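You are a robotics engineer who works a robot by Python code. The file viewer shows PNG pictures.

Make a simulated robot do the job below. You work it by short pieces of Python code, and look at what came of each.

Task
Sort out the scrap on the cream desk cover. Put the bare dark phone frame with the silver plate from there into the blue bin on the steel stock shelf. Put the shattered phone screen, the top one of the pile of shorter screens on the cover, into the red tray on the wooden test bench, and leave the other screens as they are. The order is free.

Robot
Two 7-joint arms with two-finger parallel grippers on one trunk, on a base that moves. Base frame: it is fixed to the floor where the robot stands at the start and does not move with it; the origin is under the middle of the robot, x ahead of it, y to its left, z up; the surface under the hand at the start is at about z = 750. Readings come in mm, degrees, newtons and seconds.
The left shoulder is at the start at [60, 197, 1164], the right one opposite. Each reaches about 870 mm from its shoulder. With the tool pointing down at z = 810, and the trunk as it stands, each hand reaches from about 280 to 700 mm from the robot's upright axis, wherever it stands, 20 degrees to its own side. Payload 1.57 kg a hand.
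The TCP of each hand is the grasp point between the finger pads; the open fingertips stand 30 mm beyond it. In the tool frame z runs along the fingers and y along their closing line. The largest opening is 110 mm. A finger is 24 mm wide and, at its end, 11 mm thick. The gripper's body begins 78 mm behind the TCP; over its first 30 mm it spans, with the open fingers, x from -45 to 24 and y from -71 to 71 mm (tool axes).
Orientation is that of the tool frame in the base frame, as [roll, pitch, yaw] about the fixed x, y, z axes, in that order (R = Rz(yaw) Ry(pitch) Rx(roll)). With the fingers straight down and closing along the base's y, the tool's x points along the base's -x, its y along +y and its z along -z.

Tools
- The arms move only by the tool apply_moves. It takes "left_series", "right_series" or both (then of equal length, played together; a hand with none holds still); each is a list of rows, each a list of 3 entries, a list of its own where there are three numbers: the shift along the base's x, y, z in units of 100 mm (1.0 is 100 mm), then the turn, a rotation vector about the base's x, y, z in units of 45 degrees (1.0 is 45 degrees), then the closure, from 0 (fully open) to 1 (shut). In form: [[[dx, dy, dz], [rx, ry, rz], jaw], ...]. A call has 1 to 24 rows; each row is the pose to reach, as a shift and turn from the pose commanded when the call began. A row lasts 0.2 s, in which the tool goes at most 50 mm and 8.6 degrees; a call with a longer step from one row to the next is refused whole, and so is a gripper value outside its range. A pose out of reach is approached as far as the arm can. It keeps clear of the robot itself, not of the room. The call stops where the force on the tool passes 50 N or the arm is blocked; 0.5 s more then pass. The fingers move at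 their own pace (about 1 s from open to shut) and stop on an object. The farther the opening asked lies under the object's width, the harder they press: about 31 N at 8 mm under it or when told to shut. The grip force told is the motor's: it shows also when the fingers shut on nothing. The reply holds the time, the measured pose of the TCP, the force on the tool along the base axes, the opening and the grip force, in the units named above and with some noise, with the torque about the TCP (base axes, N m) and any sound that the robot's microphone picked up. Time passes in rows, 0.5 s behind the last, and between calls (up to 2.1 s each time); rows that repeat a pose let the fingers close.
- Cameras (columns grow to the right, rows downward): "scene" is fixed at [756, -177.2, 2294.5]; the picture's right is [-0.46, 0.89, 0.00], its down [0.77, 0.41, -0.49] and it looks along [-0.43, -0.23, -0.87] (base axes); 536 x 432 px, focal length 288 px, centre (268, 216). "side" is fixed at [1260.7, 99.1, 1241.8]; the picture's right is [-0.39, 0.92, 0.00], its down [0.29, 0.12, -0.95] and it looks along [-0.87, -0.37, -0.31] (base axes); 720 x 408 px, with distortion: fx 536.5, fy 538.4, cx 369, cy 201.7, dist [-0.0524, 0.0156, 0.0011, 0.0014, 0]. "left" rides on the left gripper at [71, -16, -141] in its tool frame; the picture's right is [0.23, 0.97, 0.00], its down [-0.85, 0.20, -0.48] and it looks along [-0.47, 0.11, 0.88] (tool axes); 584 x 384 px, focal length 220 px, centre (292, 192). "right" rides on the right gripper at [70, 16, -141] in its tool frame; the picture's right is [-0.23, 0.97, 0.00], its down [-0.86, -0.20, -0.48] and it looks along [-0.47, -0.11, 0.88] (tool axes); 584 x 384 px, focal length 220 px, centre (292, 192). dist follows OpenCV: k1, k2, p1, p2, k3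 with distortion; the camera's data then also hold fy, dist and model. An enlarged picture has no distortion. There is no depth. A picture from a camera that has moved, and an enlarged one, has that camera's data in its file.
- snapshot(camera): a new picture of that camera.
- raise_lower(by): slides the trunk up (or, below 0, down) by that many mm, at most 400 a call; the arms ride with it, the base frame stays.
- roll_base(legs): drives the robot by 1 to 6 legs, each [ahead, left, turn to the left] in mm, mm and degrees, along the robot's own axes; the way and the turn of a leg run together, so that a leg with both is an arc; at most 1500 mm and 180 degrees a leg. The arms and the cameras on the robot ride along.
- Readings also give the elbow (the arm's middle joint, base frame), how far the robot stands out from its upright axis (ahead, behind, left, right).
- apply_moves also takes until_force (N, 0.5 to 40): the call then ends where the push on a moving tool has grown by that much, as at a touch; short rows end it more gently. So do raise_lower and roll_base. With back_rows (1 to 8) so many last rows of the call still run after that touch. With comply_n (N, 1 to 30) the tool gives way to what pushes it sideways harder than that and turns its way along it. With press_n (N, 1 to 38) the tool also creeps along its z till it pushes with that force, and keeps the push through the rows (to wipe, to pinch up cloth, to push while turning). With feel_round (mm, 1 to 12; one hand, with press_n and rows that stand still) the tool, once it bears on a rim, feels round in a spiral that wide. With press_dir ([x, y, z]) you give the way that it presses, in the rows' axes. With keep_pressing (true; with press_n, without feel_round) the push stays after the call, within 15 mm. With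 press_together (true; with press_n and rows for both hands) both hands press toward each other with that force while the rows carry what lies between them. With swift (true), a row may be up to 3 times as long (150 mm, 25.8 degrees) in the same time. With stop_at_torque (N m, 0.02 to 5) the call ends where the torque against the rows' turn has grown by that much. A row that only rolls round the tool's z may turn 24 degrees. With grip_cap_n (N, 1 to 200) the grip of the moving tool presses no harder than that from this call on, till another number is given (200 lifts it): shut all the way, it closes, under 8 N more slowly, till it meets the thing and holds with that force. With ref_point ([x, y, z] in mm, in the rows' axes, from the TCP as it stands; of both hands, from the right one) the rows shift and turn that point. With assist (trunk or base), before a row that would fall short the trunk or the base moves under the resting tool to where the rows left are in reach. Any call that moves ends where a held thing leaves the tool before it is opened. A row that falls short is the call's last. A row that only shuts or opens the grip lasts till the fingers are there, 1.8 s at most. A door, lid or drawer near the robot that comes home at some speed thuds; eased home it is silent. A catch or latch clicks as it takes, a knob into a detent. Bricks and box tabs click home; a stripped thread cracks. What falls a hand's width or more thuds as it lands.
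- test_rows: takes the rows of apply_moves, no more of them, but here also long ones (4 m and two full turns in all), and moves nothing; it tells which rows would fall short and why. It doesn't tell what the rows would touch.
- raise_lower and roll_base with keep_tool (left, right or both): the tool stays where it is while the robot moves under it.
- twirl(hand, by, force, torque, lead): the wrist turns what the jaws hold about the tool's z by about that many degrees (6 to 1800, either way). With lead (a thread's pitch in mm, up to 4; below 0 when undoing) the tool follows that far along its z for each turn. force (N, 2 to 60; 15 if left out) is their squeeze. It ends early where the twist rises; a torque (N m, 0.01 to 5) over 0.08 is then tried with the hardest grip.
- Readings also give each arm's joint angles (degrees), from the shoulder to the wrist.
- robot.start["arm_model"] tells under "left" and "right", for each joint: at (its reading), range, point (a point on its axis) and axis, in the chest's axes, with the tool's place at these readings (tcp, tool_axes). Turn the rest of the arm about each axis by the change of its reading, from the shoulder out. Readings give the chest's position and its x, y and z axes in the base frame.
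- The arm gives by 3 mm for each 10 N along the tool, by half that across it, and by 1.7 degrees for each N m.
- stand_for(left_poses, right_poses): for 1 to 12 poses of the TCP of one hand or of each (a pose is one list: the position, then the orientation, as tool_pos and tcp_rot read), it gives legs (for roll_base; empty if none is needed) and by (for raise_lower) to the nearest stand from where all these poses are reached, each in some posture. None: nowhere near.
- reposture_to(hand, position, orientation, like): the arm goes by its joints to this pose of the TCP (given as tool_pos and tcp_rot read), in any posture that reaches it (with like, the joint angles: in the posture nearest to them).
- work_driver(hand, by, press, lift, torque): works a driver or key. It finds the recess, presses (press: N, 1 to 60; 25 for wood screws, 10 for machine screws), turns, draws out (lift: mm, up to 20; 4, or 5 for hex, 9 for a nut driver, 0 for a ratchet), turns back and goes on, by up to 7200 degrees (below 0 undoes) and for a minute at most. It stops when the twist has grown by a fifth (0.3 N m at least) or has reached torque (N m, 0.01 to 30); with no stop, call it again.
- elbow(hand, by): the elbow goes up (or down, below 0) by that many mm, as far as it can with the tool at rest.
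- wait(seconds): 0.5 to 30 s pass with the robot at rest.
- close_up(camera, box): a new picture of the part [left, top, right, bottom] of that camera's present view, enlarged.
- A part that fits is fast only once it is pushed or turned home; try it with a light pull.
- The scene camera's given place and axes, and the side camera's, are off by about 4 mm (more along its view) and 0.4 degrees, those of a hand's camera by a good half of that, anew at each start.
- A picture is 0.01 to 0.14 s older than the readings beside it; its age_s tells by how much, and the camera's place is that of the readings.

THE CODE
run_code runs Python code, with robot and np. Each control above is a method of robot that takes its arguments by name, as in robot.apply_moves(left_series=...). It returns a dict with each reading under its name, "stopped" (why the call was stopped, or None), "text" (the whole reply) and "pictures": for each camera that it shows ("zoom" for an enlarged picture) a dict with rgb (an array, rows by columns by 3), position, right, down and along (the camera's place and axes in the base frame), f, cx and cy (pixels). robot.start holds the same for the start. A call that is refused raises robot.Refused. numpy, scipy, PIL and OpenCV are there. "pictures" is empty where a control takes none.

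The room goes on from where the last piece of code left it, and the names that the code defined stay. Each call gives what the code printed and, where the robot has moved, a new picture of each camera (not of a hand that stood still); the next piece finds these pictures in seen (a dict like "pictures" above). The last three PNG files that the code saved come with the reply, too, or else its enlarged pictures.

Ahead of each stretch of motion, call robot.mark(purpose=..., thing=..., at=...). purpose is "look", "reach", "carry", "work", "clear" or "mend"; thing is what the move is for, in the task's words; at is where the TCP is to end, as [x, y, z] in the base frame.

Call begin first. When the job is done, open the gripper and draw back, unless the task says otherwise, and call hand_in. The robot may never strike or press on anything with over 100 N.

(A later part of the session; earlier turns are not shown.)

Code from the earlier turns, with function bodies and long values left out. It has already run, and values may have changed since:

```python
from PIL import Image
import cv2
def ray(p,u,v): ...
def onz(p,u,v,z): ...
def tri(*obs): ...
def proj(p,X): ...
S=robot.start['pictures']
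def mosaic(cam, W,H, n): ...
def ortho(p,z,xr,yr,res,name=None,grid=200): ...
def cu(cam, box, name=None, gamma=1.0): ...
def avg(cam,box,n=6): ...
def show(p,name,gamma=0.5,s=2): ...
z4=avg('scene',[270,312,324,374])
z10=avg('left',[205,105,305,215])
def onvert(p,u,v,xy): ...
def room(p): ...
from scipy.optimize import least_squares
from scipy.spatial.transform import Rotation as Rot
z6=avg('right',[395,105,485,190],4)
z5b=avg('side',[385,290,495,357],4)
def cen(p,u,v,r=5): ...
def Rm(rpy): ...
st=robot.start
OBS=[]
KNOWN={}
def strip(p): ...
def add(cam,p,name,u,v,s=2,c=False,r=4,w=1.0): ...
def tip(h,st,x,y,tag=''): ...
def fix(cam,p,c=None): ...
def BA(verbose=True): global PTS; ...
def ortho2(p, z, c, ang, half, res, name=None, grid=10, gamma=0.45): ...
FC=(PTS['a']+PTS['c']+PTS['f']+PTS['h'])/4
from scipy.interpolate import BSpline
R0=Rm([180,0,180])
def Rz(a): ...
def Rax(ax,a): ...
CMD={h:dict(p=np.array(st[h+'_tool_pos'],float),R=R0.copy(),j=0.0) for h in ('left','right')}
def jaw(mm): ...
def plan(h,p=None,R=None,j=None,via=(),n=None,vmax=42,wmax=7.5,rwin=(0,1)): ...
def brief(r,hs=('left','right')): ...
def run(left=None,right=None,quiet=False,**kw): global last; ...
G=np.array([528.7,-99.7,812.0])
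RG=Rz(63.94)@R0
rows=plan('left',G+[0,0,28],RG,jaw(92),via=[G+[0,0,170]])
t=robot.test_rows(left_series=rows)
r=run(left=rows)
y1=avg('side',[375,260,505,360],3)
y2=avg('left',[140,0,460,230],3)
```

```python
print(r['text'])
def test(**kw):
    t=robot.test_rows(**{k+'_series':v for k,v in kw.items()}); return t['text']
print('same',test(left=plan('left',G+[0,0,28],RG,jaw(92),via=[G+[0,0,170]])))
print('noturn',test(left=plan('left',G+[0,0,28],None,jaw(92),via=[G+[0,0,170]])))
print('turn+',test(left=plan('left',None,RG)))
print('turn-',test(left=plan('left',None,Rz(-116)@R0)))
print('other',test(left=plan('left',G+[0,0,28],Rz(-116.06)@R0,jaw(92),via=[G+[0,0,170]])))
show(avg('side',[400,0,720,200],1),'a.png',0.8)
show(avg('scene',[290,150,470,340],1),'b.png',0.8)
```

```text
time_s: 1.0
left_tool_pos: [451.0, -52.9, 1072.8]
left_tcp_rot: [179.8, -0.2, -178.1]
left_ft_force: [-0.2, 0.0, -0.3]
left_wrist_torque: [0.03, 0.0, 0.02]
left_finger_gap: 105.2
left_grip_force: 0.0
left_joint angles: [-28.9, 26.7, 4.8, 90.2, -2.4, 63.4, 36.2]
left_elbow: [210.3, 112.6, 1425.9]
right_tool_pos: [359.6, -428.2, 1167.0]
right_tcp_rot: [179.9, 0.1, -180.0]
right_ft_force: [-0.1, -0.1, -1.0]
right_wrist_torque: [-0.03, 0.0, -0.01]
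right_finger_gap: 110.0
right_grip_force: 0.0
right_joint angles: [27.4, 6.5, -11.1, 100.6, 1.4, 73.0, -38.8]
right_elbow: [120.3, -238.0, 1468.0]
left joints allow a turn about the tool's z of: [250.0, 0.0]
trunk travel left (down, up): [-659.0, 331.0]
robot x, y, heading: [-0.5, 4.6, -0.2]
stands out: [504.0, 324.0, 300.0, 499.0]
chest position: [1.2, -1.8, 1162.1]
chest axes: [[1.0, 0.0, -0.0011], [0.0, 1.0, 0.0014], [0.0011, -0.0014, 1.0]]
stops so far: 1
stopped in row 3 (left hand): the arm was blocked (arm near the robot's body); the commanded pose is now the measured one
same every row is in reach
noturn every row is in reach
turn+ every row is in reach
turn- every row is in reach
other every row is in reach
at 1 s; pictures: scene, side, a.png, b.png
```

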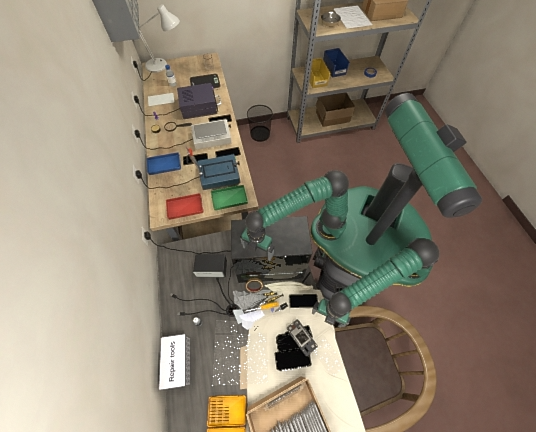

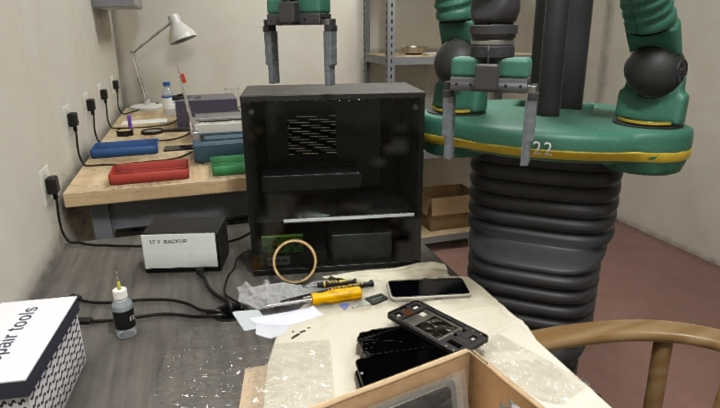

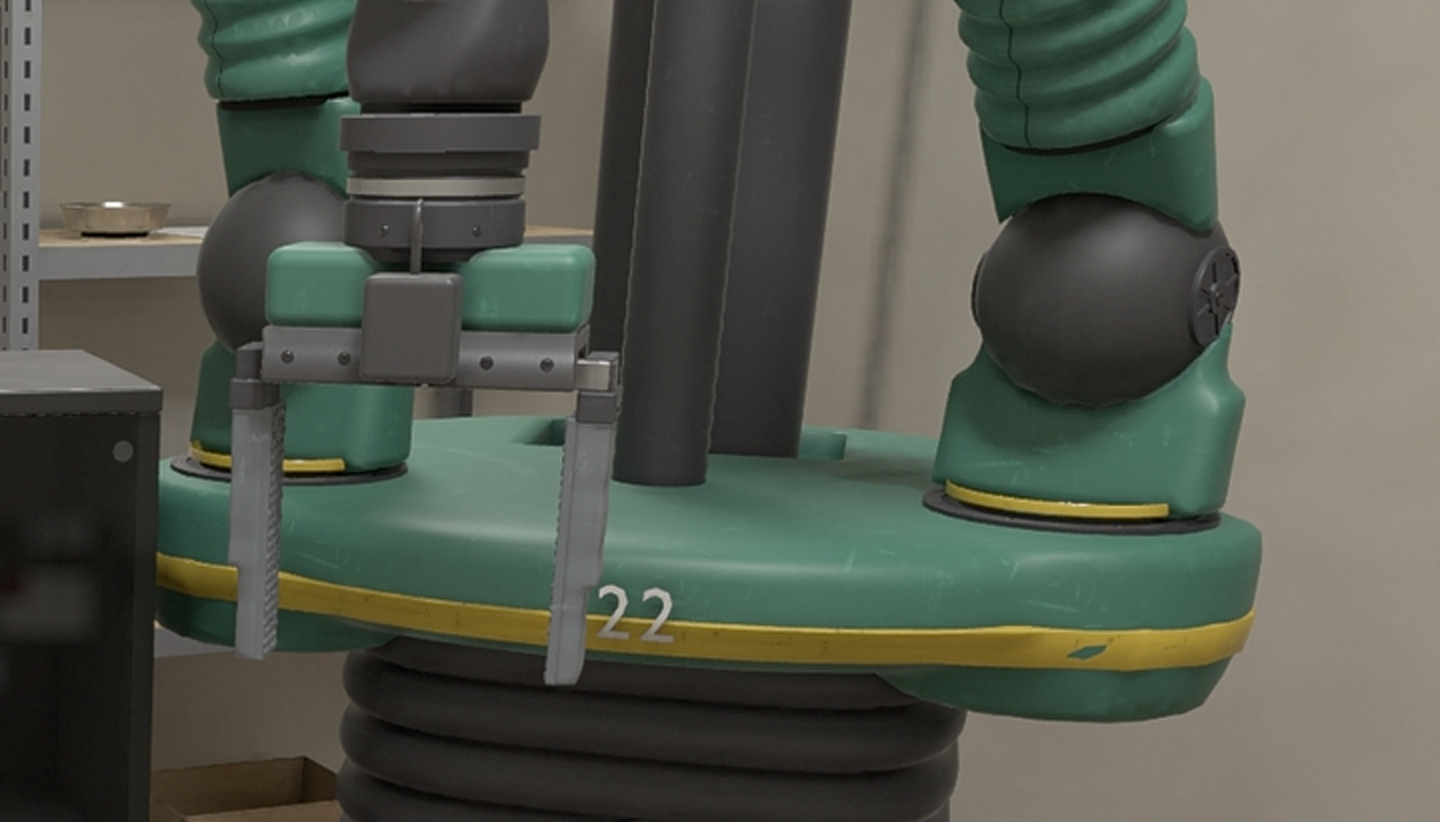

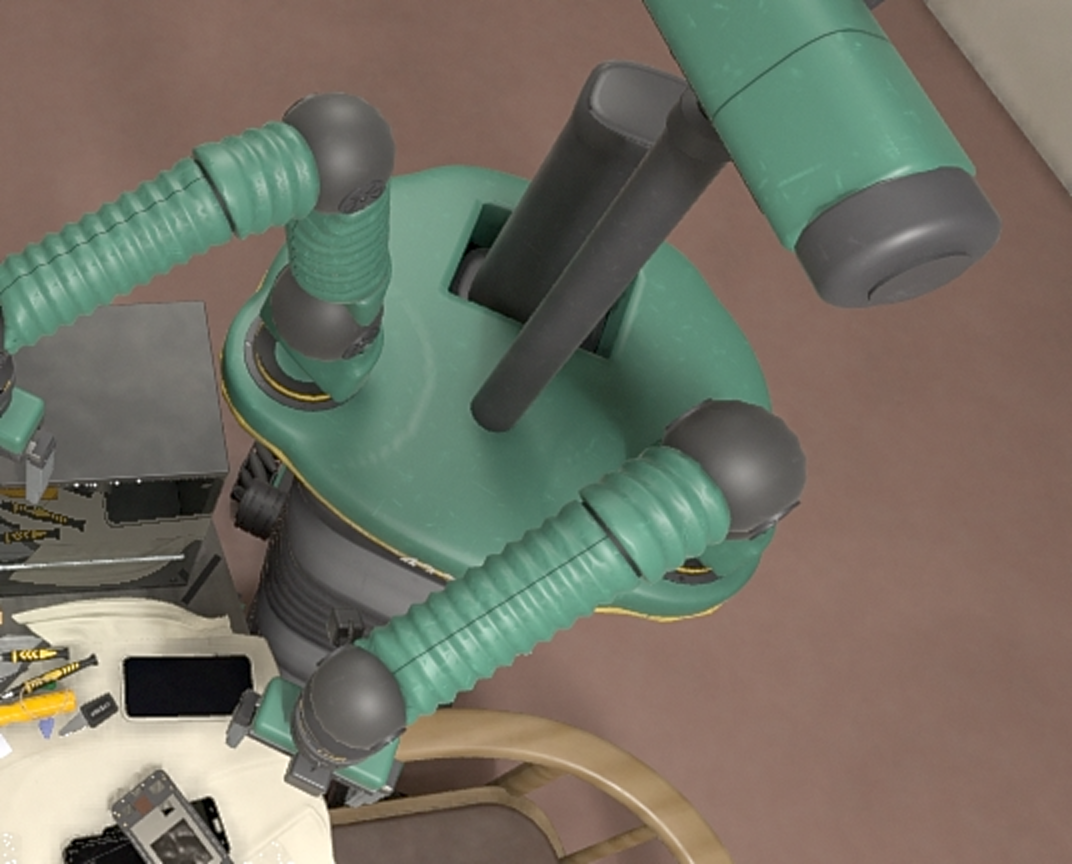

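```python
rows=plan('left',G+[0,0,28],RG,jaw(92),via=[[528,-65,1040],G+[0,0,110]],rwin=(0.2,1))
print(len(rows),test(left=rows))
r=run(left=rows)
s1=r
y1=avg('side',[375,260,505,360],3); show(y1,'a.png',0.5)
y2=avg('left',[140,0,460,230],3); show(y2,'b.png',0.5)
for x,y in ((-1,-1),(1,-1),(-1,1),(1,1)):
    n=tip('left',r,x,y,'1'); print(n,KNOWN[n],2*proj(fix('side',y1),KNOWN[n]),2*proj(fix('left',y2),KNOWN[n]))
for n in 'abcdefgh': print(n,2*proj(fix('left',y2),PTS[n]))
```

```text
14 every row is in reach
t 2.8 stopped stopped in row 7 (left hand): the arm was blocked (arm near the robot's body); the commanded pose is now the measured one
  left [519.1, -71.1, 1016.9] [179.4, -0.3, -167.3] F [0.3, 0.1, 0.1] gap 91.8 grip 0.1 J [-29.3, 43.2, 1.7, 73.0, -1.5, 64.3, 43.8] elb [265.9, 75.2, 1365.6]
  left joints allow a turn about the tool's z of: [240.0, 0.0]
  trunk travel left (down, up): [-659.0, 331.0]
  robot x, y, heading: [-0.4, 4.6, -0.2]
  stands out: [572.0, 324.0, 300.0, 499.0]
  chest position: [1.2, -1.8, 1162.1]
  stops so far: 2
  stopped in row 7 (left hand): the arm was blocked (arm near the robot's body); the commanded pose is now the measured one
left1_-1_-1 [ 540.5 -113.6  986.4] [ 632.3 -424.7] [374.8 568.8]
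left1_1_-1 [ 517.7 -118.8  986.5] [ 641.7 -465.5] [385.5 480. ]
left1_-1_1 [520.1 -22.9 987.3] [1160.3 -400.3] [725.  641.5]
left1_1_1 [497.2 -28.  987.5] [1155.6 -442.6] [755.9 561.8]
a [449.5 227.8]
b [467.3 252.1]
c [347.4 325.7]
d [366.1 347.3]
e [510.6 516.2]
f [527.3 536.1]
g [608.3 439.7]
h [624.6 461.4]
at 3 s; pictures: scene, left, side, a.png, b.png
```

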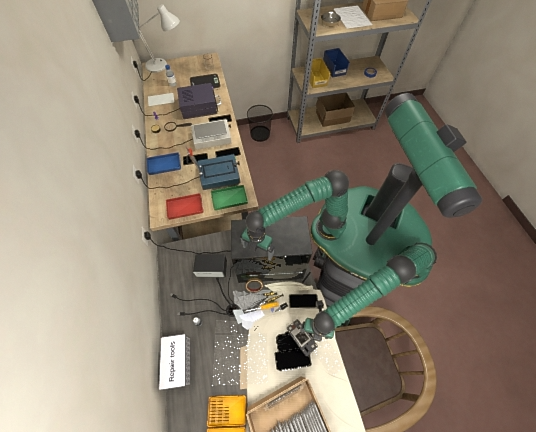

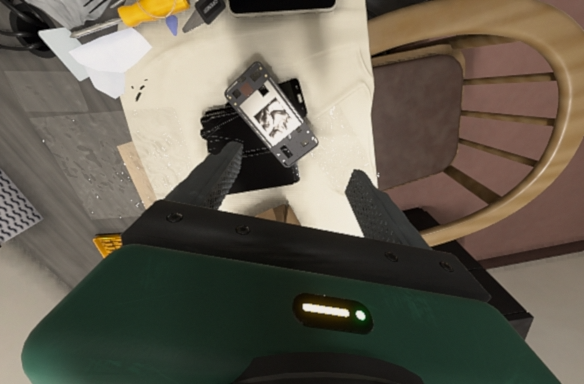

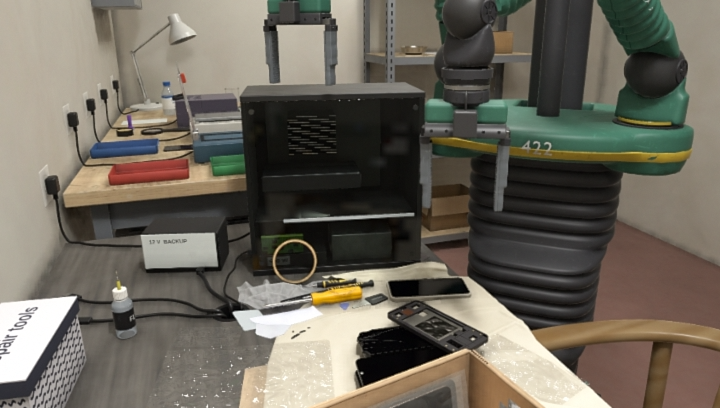

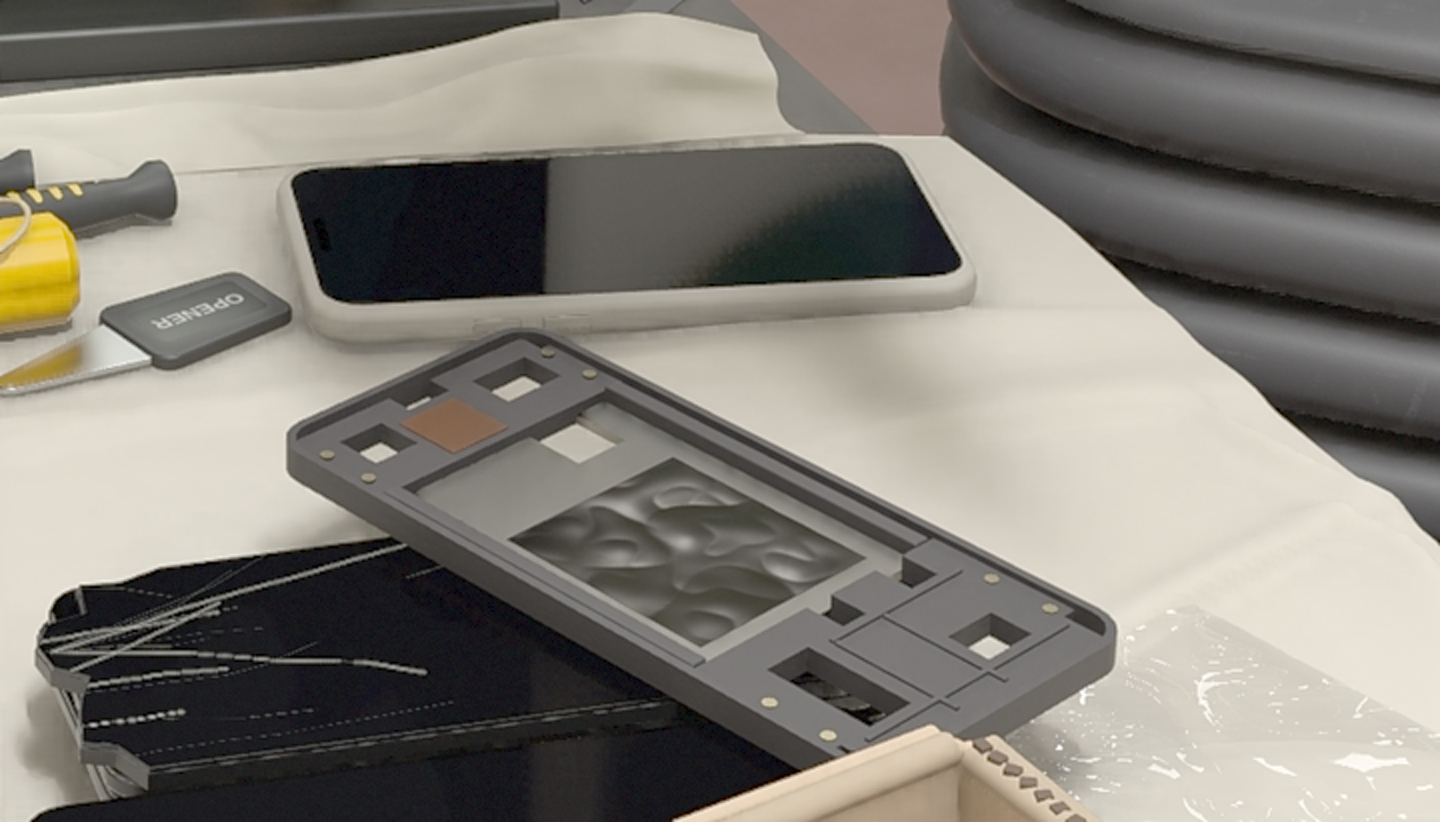

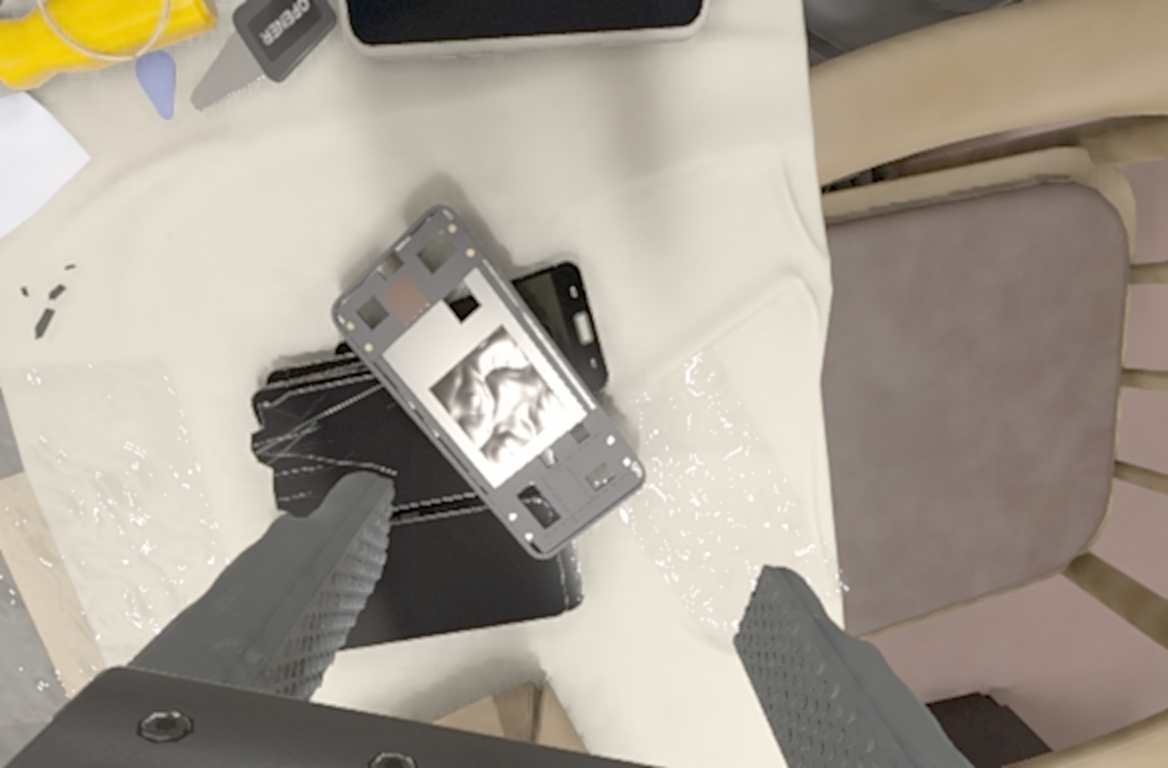

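```python
AM=robot.start['arm_model']
def FK(h,q,st=None,chest=None):
    m=AM[h]; R=np.eye(3); t=np.zeros(3); pts=[]
    for i in range(7):
        p=np.array(m['point'][i]); pts.append(R@p+t)
        Ri=Rax(m['axis'][i],q[i]-m['at'][i]); t=R@(p-Ri@p)+t; R=R@Ri
    tcp=R@np.array(m['tcp'])+t; Rt=R@np.array(m['tool_axes']).T
    if chest is None:
        st=st or last; C=np.array(st['chest axes']).T; c=np.array(st['chest position'])
    else: c,C=chest
    return C@tcp+c, C@Rt, [C@p+c for p in pts]
def IK(h,p,R,q0,w=None,chest=None):
    q0=np.array(q0,float); w=np.ones(7)*0.02 if w is None else np.array(w)
    rg=np.array(AM[h]['range'])
    def f(q):
        a,B,_=FK(h,q,chest=chest); return np.r_[a-p,np.degrees(Rot.from_matrix(B@R.T).as_rotvec())*4,(q-q0)*w]
    s=least_squares(f,np.clip(q0,rg[:,0]+1,rg[:,1]-1),bounds=(rg[:,0],rg[:,1]))
    return s.x, np.linalg.norm(s.fun[:6])
q=last['left_joint angles']; print(FK('left',q)[0], last['left_tool_pos'], FK('left',q)[2][3])
for j1 in (-25,-20,-15,-10):
    qq,e=IK('left',G+[0,0,60],RG,[j1,65,20,70,-15,50,100],w=[1]+[.001]*6); print(qq,e,FK('left',qq)[2][3])
qq,e=IK('left',G+[0,0,60],RG,[-15,65,20,70,-15,50,100],w=[1]+[.001]*6)
for s in np.linspace(0,1,7): print(FK('left',np.array(q)*(1-s)+qq*s)[0])
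# use this view for the fit too
y3=avg('left',[190,50,330,180],3); show(y3,'a.png',0.45)
for n in 'abcdefgh':
    u,v=proj(fix('left',y3),PTS[n]); add('left',y3,n,u-.5,v-.5,s=1,c=True,r=4); print(n,u,v,OBS[-1][3:5])
```

```text
[ 517.   -69.6 1017.9] [519.1, -71.1, 1016.9] [ 266.5   79.5 1365.4]
[-25.   62.6  13.4  66.5 -15.   52.6 104.4] 2.3041439449178676e-06 [ 319.9   66.5 1275.7]
[-20.   64.1  22.9  66.5 -25.5  54.2 110. ] 1.3155592066092515e-05 [ 330.3   83.8 1269.9]
[-15.   66.5  32.8  66.5 -36.4  56.9 115.3] 2.7791445815154838e-05 [ 340.7  101.8 1260.1]
[-10.   70.1  43.8  66.5 -48.1  60.9 120.5] 4.957769744379031e-05 [ 351.1  120.8 1244.9]
[ 517.   -69.6 1017.9]
[519.  -71.4 989. ]
[520.8 -74.5 961.7]
[522.3 -79.  936.1]
[524.  -84.8 912.5]
[526.  -91.8 891.1]
[528.7 -99.7 872. ]
a 291.2523520495044 53.72949431541804 (np.float64(293.7007187780773), np.float64(54.7696316262354))
b 306.9472285411356 75.19919200994127 (np.float64(309.66190189587724), np.float64(76.05100812518809))
c 200.9408842536796 140.33138487865608 (np.float64(203.48580301685894), np.float64(140.67641364846332))
d 217.48583885627312 159.4510788421759 (np.float64(219.70584406191236), np.float64(159.81173152032403))
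e 345.255716228616 308.85287048232374 (np.float64(347.1770281679331), np.float64(309.11616394197557))
f 360.09206597264955 326.3923670043139 (np.float64(362.152094282529), np.float64(326.74239528587356))
g 431.6715415361891 241.14428680299318 (np.float64(433.5787537862397), np.float64(241.64089138900908))
h 446.1560041158129 260.35846434504634 (np.float64(448.1078238295587), np.float64(260.91634589562256))
at 3 s; pictures: a.png
```

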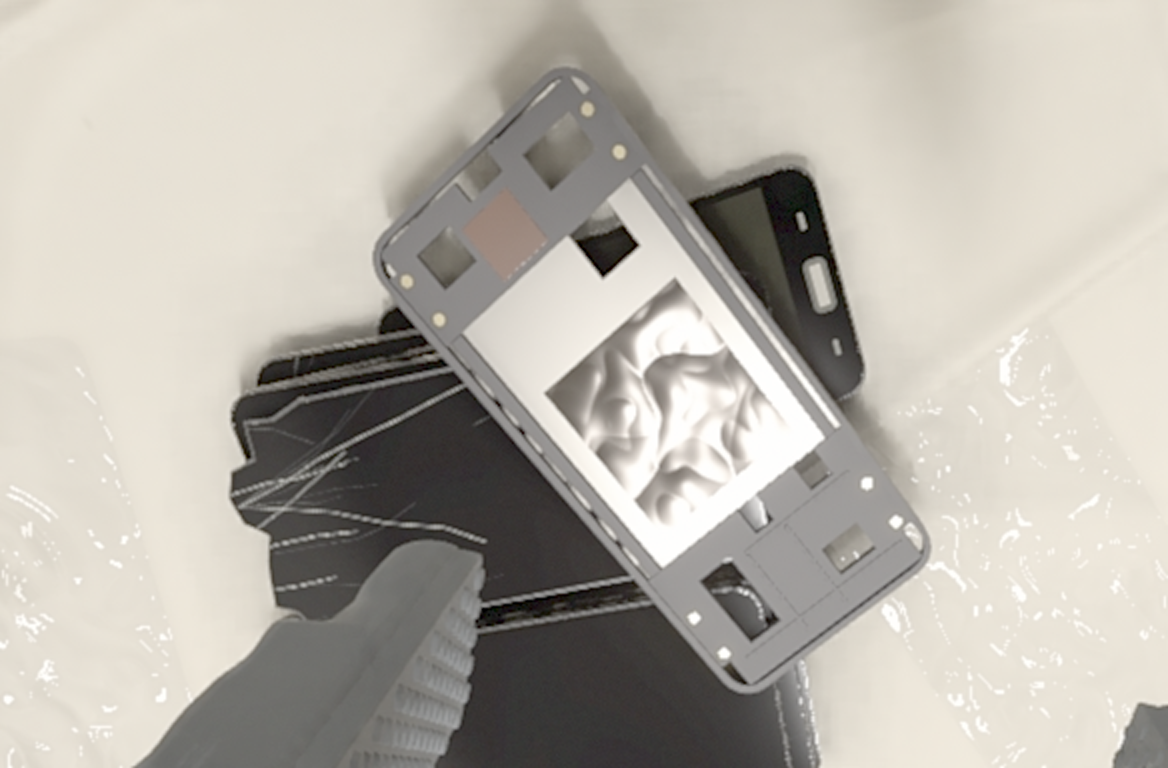

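```python
def rpy(R): return Rot.from_matrix(R).as_euler('xyz',degrees=True).tolist()
def repost(h,p,R,like):
    global last
    r=robot.reposture_to(hand=h,position=[float(x) for x in p],orientation=rpy(R),like=[float(x) for x in like]); last=r
    if r['stopped']: CMD[h]['p']=np.array(r[h+'_tool_pos'],float); CMD[h]['R']=Rm(r[h+'_tcp_rot'])
    else: CMD[h]['p']=np.array(p,float); CMD[h]['R']=R.copy()
    brief(r,[h]); return r
r=repost('left',G+[0,0,60],RG,qq)
s1=r
y1=avg('side',[375,225,505,345],3); show(y1,'a.png',0.5)
y2=avg('left',[140,0,460,230],3); show(y2,'b.png',0.5)
for x,y in ((-1,-1),(1,-1),(-1,1),(1,1)):
    n=tip('left',r,x,y,'1'); print(n,KNOWN[n],2*proj(fix('side',y1),KNOWN[n]),2*proj(fix('left',y2),KNOWN[n]))
for n in 'abcdefgh': print(n,2*proj(fix('left',y2),PTS[n]))
```

```text
t 4.6 stopped None
  left [528.9, -101.3, 871.7] [179.9, -0.1, -116.3] F [-0.3, 0.8, -0.6] gap 91.8 grip 0.0 J [-16.4, 65.1, 29.6, 67.3, -32.8, 55.5, 113.8] elb [336.9, 95.5, 1267.6]
  trunk travel left (down, up): [-659.0, 331.0]
  robot x, y, heading: [-0.5, 4.6, -0.2]
  stands out: [591.0, 324.0, 300.0, 499.0]
  chest position: [1.7, -2.0, 1163.0]
  stops so far: 2
left1_-1_-1 [ 575.7 -111.4  841.6] [587.4 556.4] [382.4 567.1]
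left1_1_-1 [ 565.3 -132.4  841.6] [512.2 516.9] [393.9 478.1]
left1_-1_1 [492.3 -70.2 841.8] [864.  427.2] [732.3 640.9]
left1_1_1 [482.  -91.2 841.8] [788.4 392.8] [763.9 561.2]
a [738.3 296.7]
b [723.6 340.9]
c [513.7 238.8]
d [505.5 287. ]
e [447.1 618.7]
f [440.8 653.1]
g [626.1 654.1]
h [615.9 686.7]
at 5 s; pictures: scene, left, side, a.png, b.png
```

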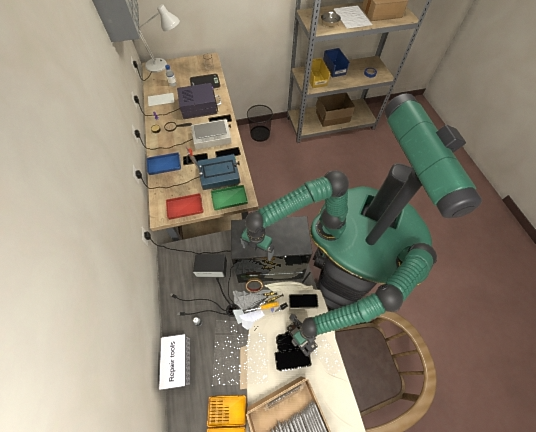

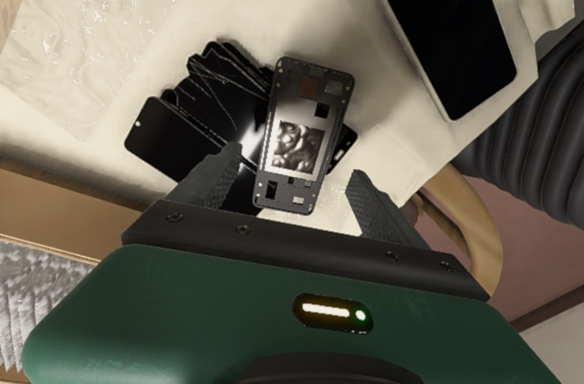

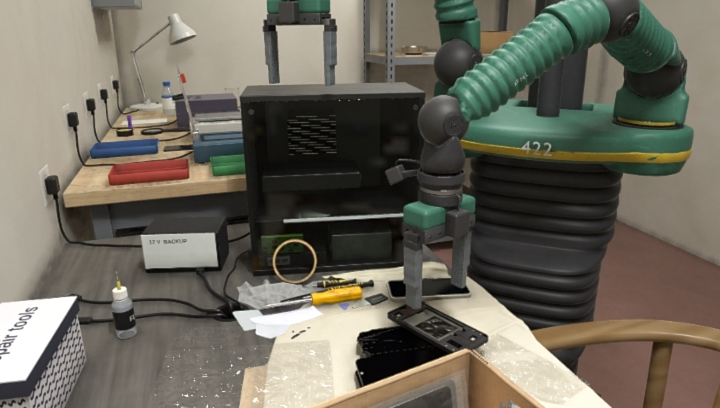

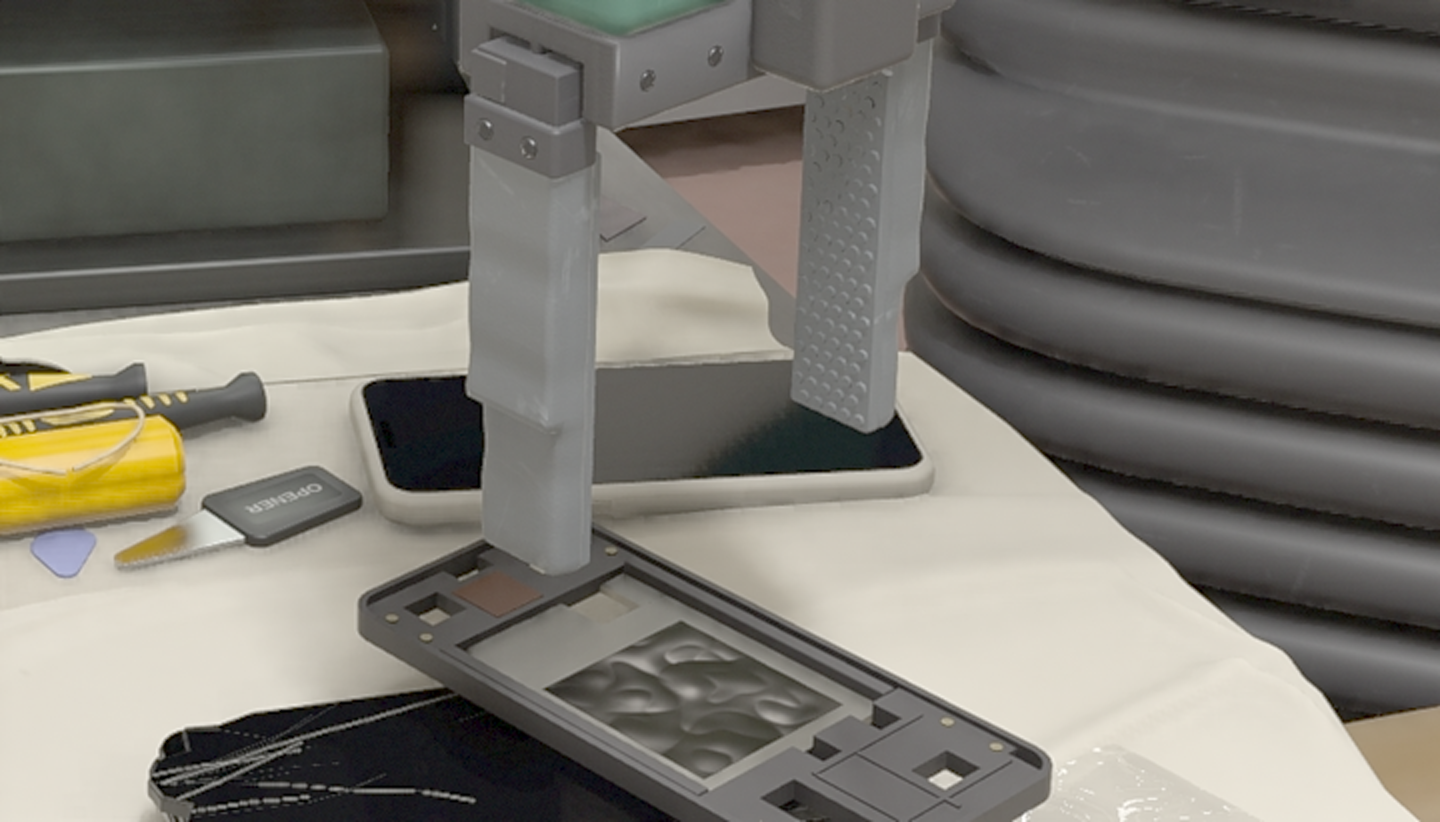

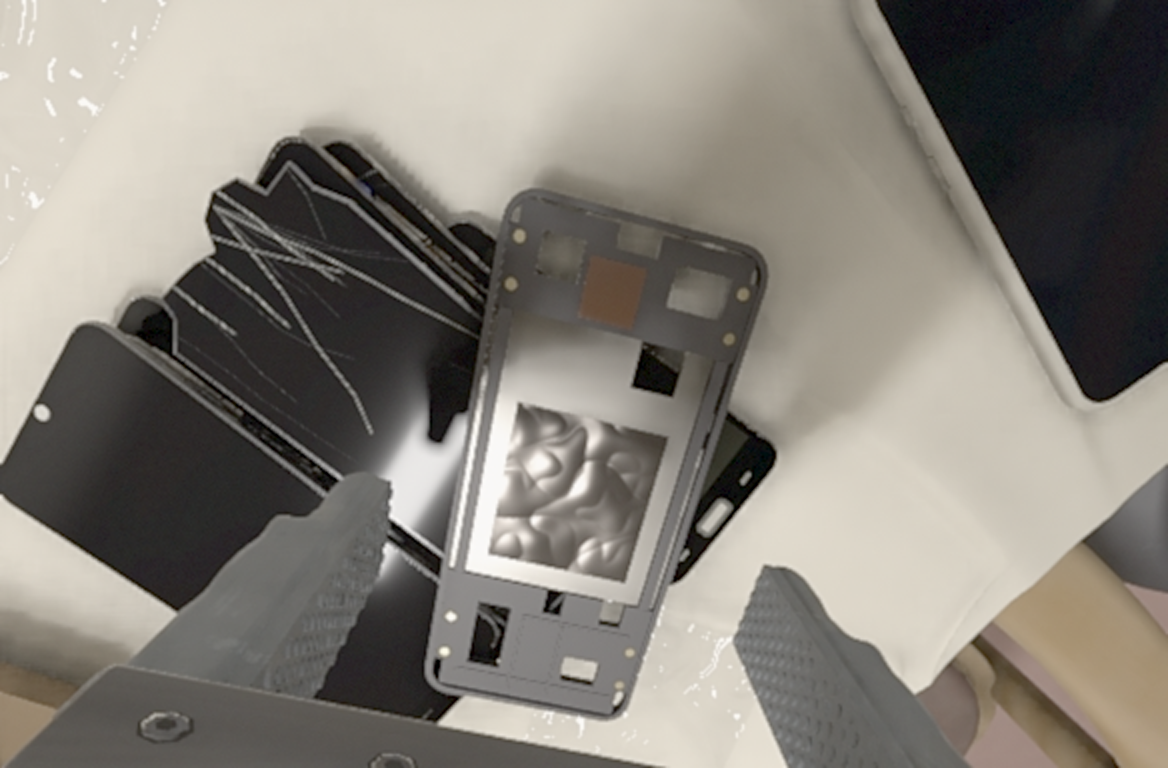

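```python
for i in range(4):
    s=robot.snapshot(camera='left'); print([k for k in s.keys()][:6], s.get('left_tool_pos'), s['pictures']['left']['position'], s.get('time_s'))
print(np.array(r['left_tool_pos'])+Rm(r['left_tcp_rot'])@[71,-16,-141], r['pictures'].keys(), seen['left']['position'], y2['position'])
print(np.array(st['left_tool_pos'])+Rm(st['left_tcp_rot'])@[71,-16,-141], S['left']['position'], z10['position'])
print(np.array(st['right_tool_pos'])+Rm(st['right_tcp_rot'])@[70,16,-141], S['right']['position'], z6['position'])
```

```text
['stopped', 'text', 'taken', 'pictures'] None [ 513.4 -172.2 1012.3] None
['stopped', 'text', 'taken', 'pictures'] None [ 513.4 -172.2 1012.3] None
['stopped', 'text', 'taken', 'pictures'] None [ 513.4 -172.2 1012.3] None
['stopped', 'text', 'taken', 'pictures'] None [ 513.4 -172.2 1012.3] None
[ 512.1 -171.9 1012.8] dict_keys([]) [ 513.4 -172.2 1012.3] [ 513.4 -172.2 1012.3]
[ 377.5  -66.1 1219.4] [ 376.9  -66.7 1219.2] [ 376.9  -66.7 1219.2]
[ 290.  -412.3 1307.6] [ 290.6 -410.4 1307.4] [ 290.6 -410.4 1307.4]
at 5 s; pictures: none, as the robot has not moved
```

```python
y4=avg('left',[115,20,375,220],4); show(y4,'a.png',0.45)
for n in list('abcdefgh')+['hole']:
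    u,v=proj(fix('left',y4),PTS[n]); add('left',y4,n,u+2,v-1.5,s=1,c=True,r=5); print(n,u,v,OBS[-1][3:5])
add('left',y2,'crack',372,434); add('left',y2,'home',714,517); add('left',y2,'k1',746,478)
add('left',y3,'crack',486,541); add('left',y3,'home',819,285); add('left',y3,'k1',801,221); add('left',y3,'k2',837,346)
BA()
```

```text
a 486.32627816143145 132.11895651233135 (np.float64(489.26787830896876), np.float64(130.96483603318845))
b 477.88245587580803 157.56413692808283 (np.float64(481.0405675459632), np.float64(156.54936051159075))
c 357.19897920104273 98.83826762809011 (np.float64(360.495847362514), np.float64(97.22940516273852))
d 352.50061641559995 126.56075412738102 (np.float64(355.60492981855526), np.float64(124.94890448476548))
e 318.9034951529086 317.2483945055417 (np.float64(321.1104576075954), np.float64(316.1013124367343))
f 315.29669195050326 337.06111868092165 (np.float64(317.5257104194858), np.float64(336.0542465971503))
g 421.8019830725614 337.62064452950904 (np.float64(423.90795904119153), np.float64(336.919827786828))
h 415.9253310926813 356.359450210028 (np.float64(417.1750097989809), np.float64(362.6479366145921))
hole 82.85676317436031 201.31697346545224 (np.float64(85.86325947105074), np.float64(198.92339766499882))
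rms 1.2921199773616807 max 14.664652952843475
scene [0.65, -0.27, -5.6, -0.11, 0.21, -0.24]
side [-0.61, 0.22, -3.13, -0.11, -0.15, 0.13]
left [-6.93, 3.16, -0.77, 0.08, 0.4, -0.1]
right [0.3, 1.4, 3.96, -0.06, 0.01, -0.13]
a [ 470.9 -146.8  786.9]
b [ 476.2 -136.1  786.7]
c [ 528.6 -174.6  786.8]
crack [ 587.  -132.3  781.3]
d [ 533.8 -163.8  786.9]
e [580.  -68.5 787.2]
f [586.2 -56.  787.3]
g [522.4 -40.7 787.2]
h [528.7 -28.  787.2]
hole [ 683.5 -161.3  781.7]
home [483.4 -74.4 762.9]
k1 [470.9 -86.3 763.2]
k2 [496.1 -62.5 762.9]
r1 [  329.  -1022.4   886.4]
r2 [ 200.2 -873.7  885.6]
r3 [  235.8 -1108.7   885.1]
r4 [ 111.5 -954.1  886.1]
at 5 s; pictures: a.png
```

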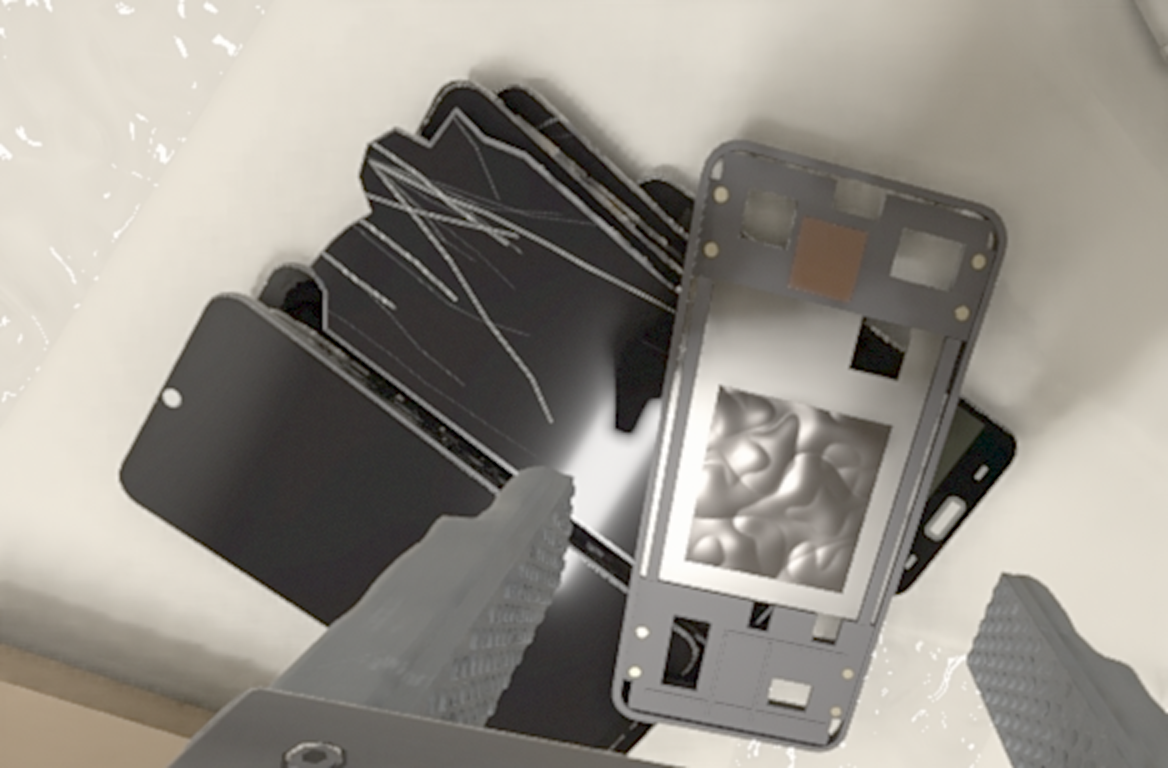

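```python
OBS[:]=[o for o in OBS if not (o[2]=='h' and abs(o[4]-362.6)<0.2)]
G=np.array([529.3,-99.5,812.8])
robot.mark(purpose='reach',thing='bare dark phone frame with the silver plate',at=G.tolist())
r=run(left=plan('left',G,n=5))
y5=avg('side',[375,280,505,360],3); show(y5,'a.png',0.5)
y6=avg('left',[140,30,460,260],3); show(y6,'b.png',0.5)
print(y6['position'])
```

```text
t 6.8 stopped None
  left [529.5, -99.6, 812.2] [179.9, 0.0, -116.2] F [-0.5, 0.0, 0.2] gap 91.8 grip 0.2 J [-18.1, 72.1, 26.8, 63.9, -33.4, 51.2, 113.3] elb [344.6, 84.9, 1230.2]
  left joints allow a turn about the tool's z of: [300.0, -70.0]
  trunk travel left (down, up): [-659.0, 331.0]
  robot x, y, heading: [-0.5, 4.6, -0.2]
  stands out: [592.0, 324.0, 300.0, 499.0]
  chest position: [1.7, -1.9, 1162.9]
  stops so far: 2
[ 514.5 -170.8  953.2]
at 7 s; pictures: scene, left, side, a.png, b.png
```

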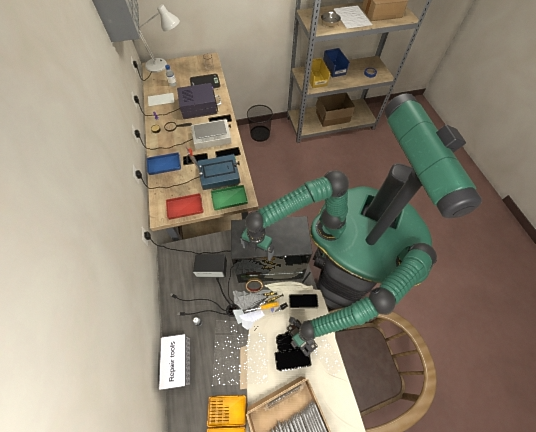

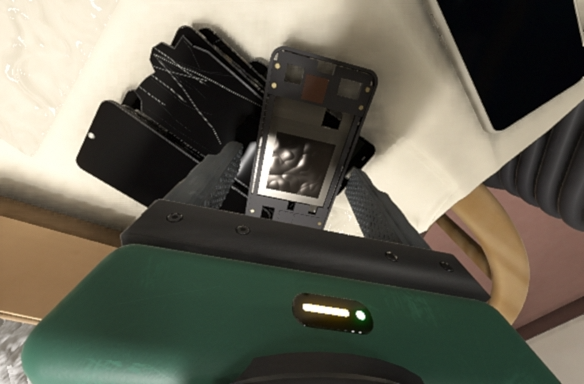

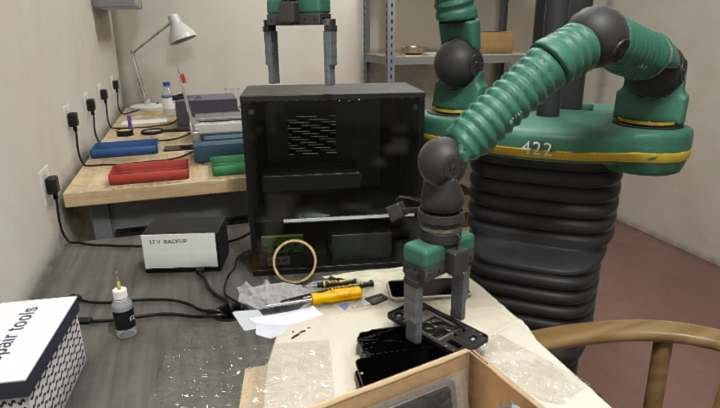

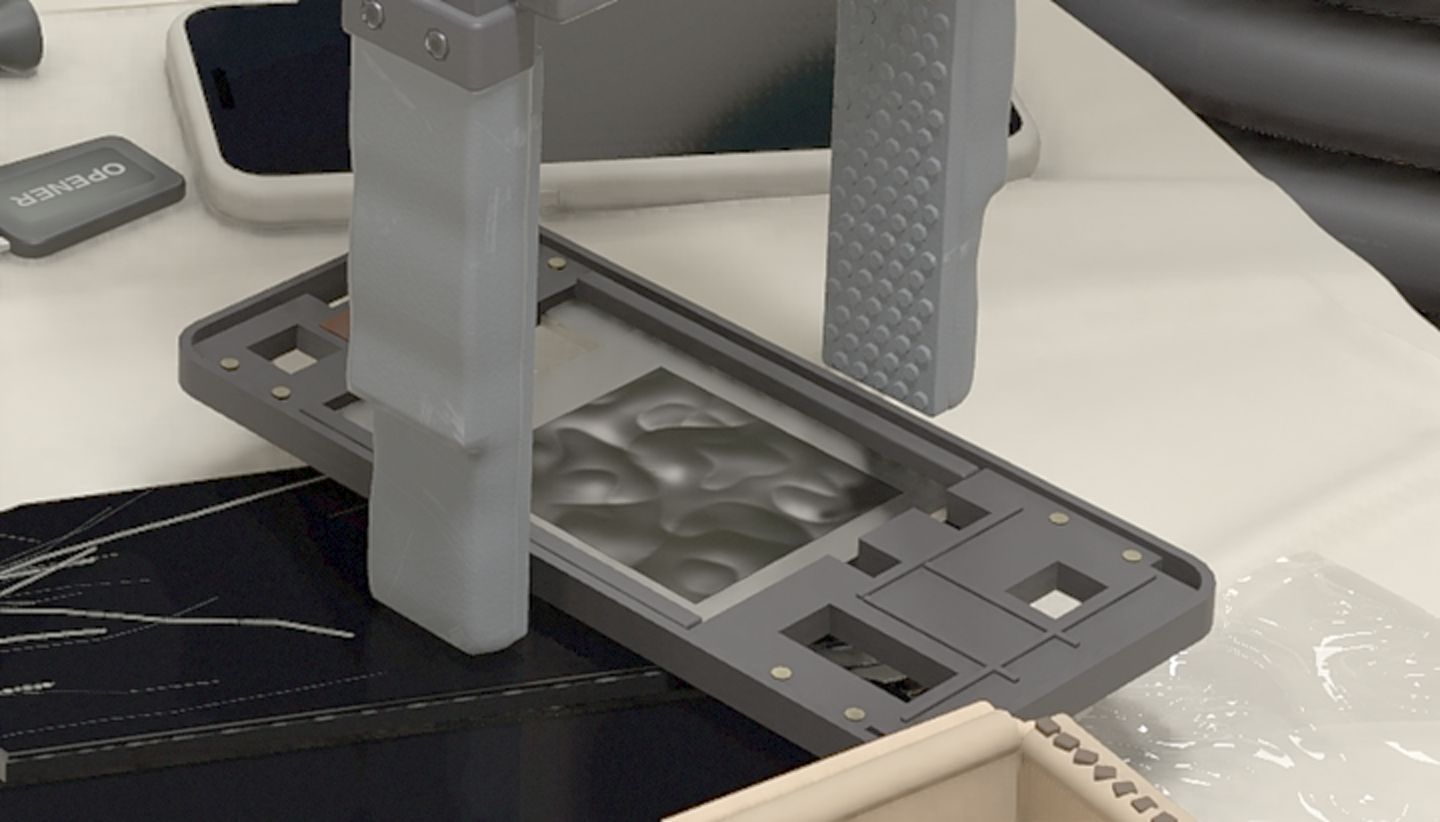

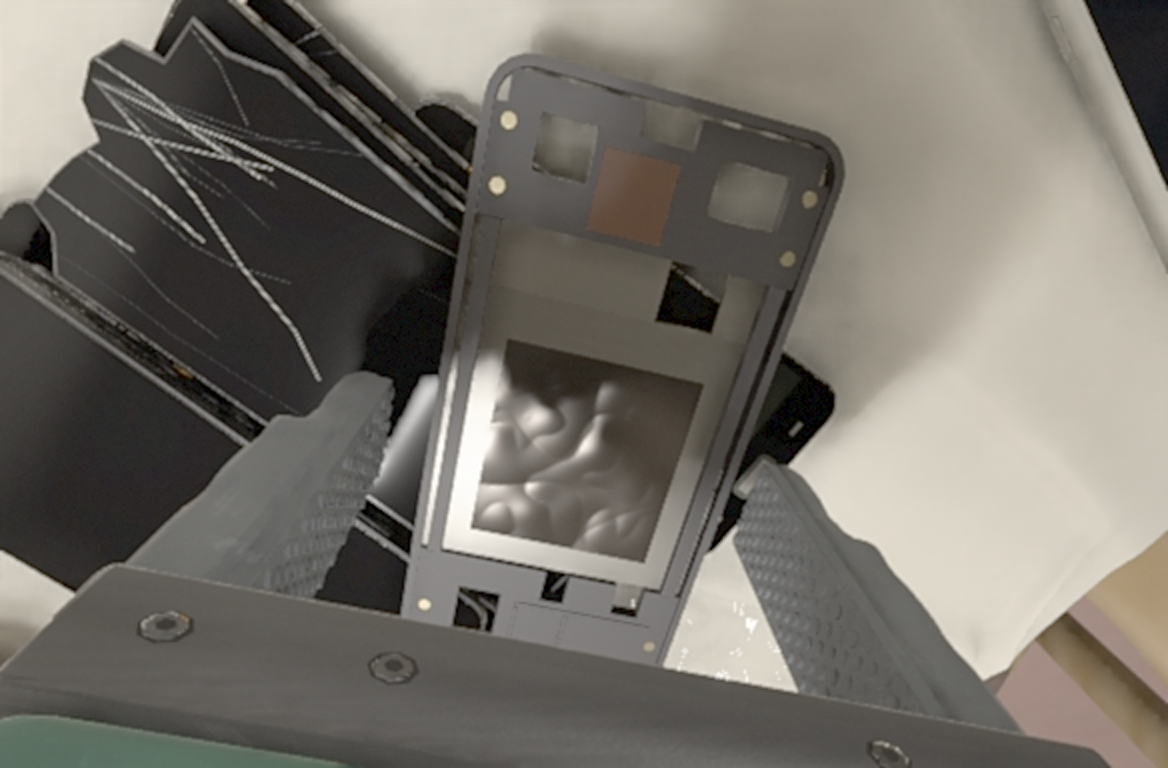

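```python
s2=r
for (x,y),uv in (((-1,1),(931,415)),((1,1),(824,365)),((-1,-1),(527,634))):
    n=tip('left',r,x,y,'2'); print(KNOWN[n], onvert(fix('side',y5),uv[0]/2,uv[1]/2,KNOWN[n]))
y7=avg('left',[60,10,290,200],4); show(y7,'c.png',0.45)
r=run(left=[[[0,0,0],[0,0,0],jaw(62)]],grip_cap_n=18)
show(avg('side',[375,280,505,360],2),'a.png',0.5)
```

```text
[492.9 -68.5 782.3] [492.7 -67.8 782.6]
[482.6 -89.5 782.3] [482.2 -88.2 781.4]
[ 576.3 -109.6  782.1] [ 576.1 -108.8  781.4]
t 7.7 stopped None
  left [530.3, -99.0, 812.7] [-180.0, -0.2, -116.1] F [0.2, 0.5, 1.0] gap 74.2 grip 16.3 J [-18.0, 71.9, 26.9, 64.3, -33.3, 50.8, 113.3] elb [345.2, 86.9, 1230.2]
  left joints allow a turn about the tool's z of: [300.0, -70.0]
  trunk travel left (down, up): [-659.0, 331.0]
  robot x, y, heading: [-0.5, 4.6, -0.2]
  stands out: [591.0, 324.0, 300.0, 499.0]
  chest position: [1.3, -1.9, 1163.0]
  stops so far: 2
at 8 s; pictures: scene, left, side, c.png, a.png
```

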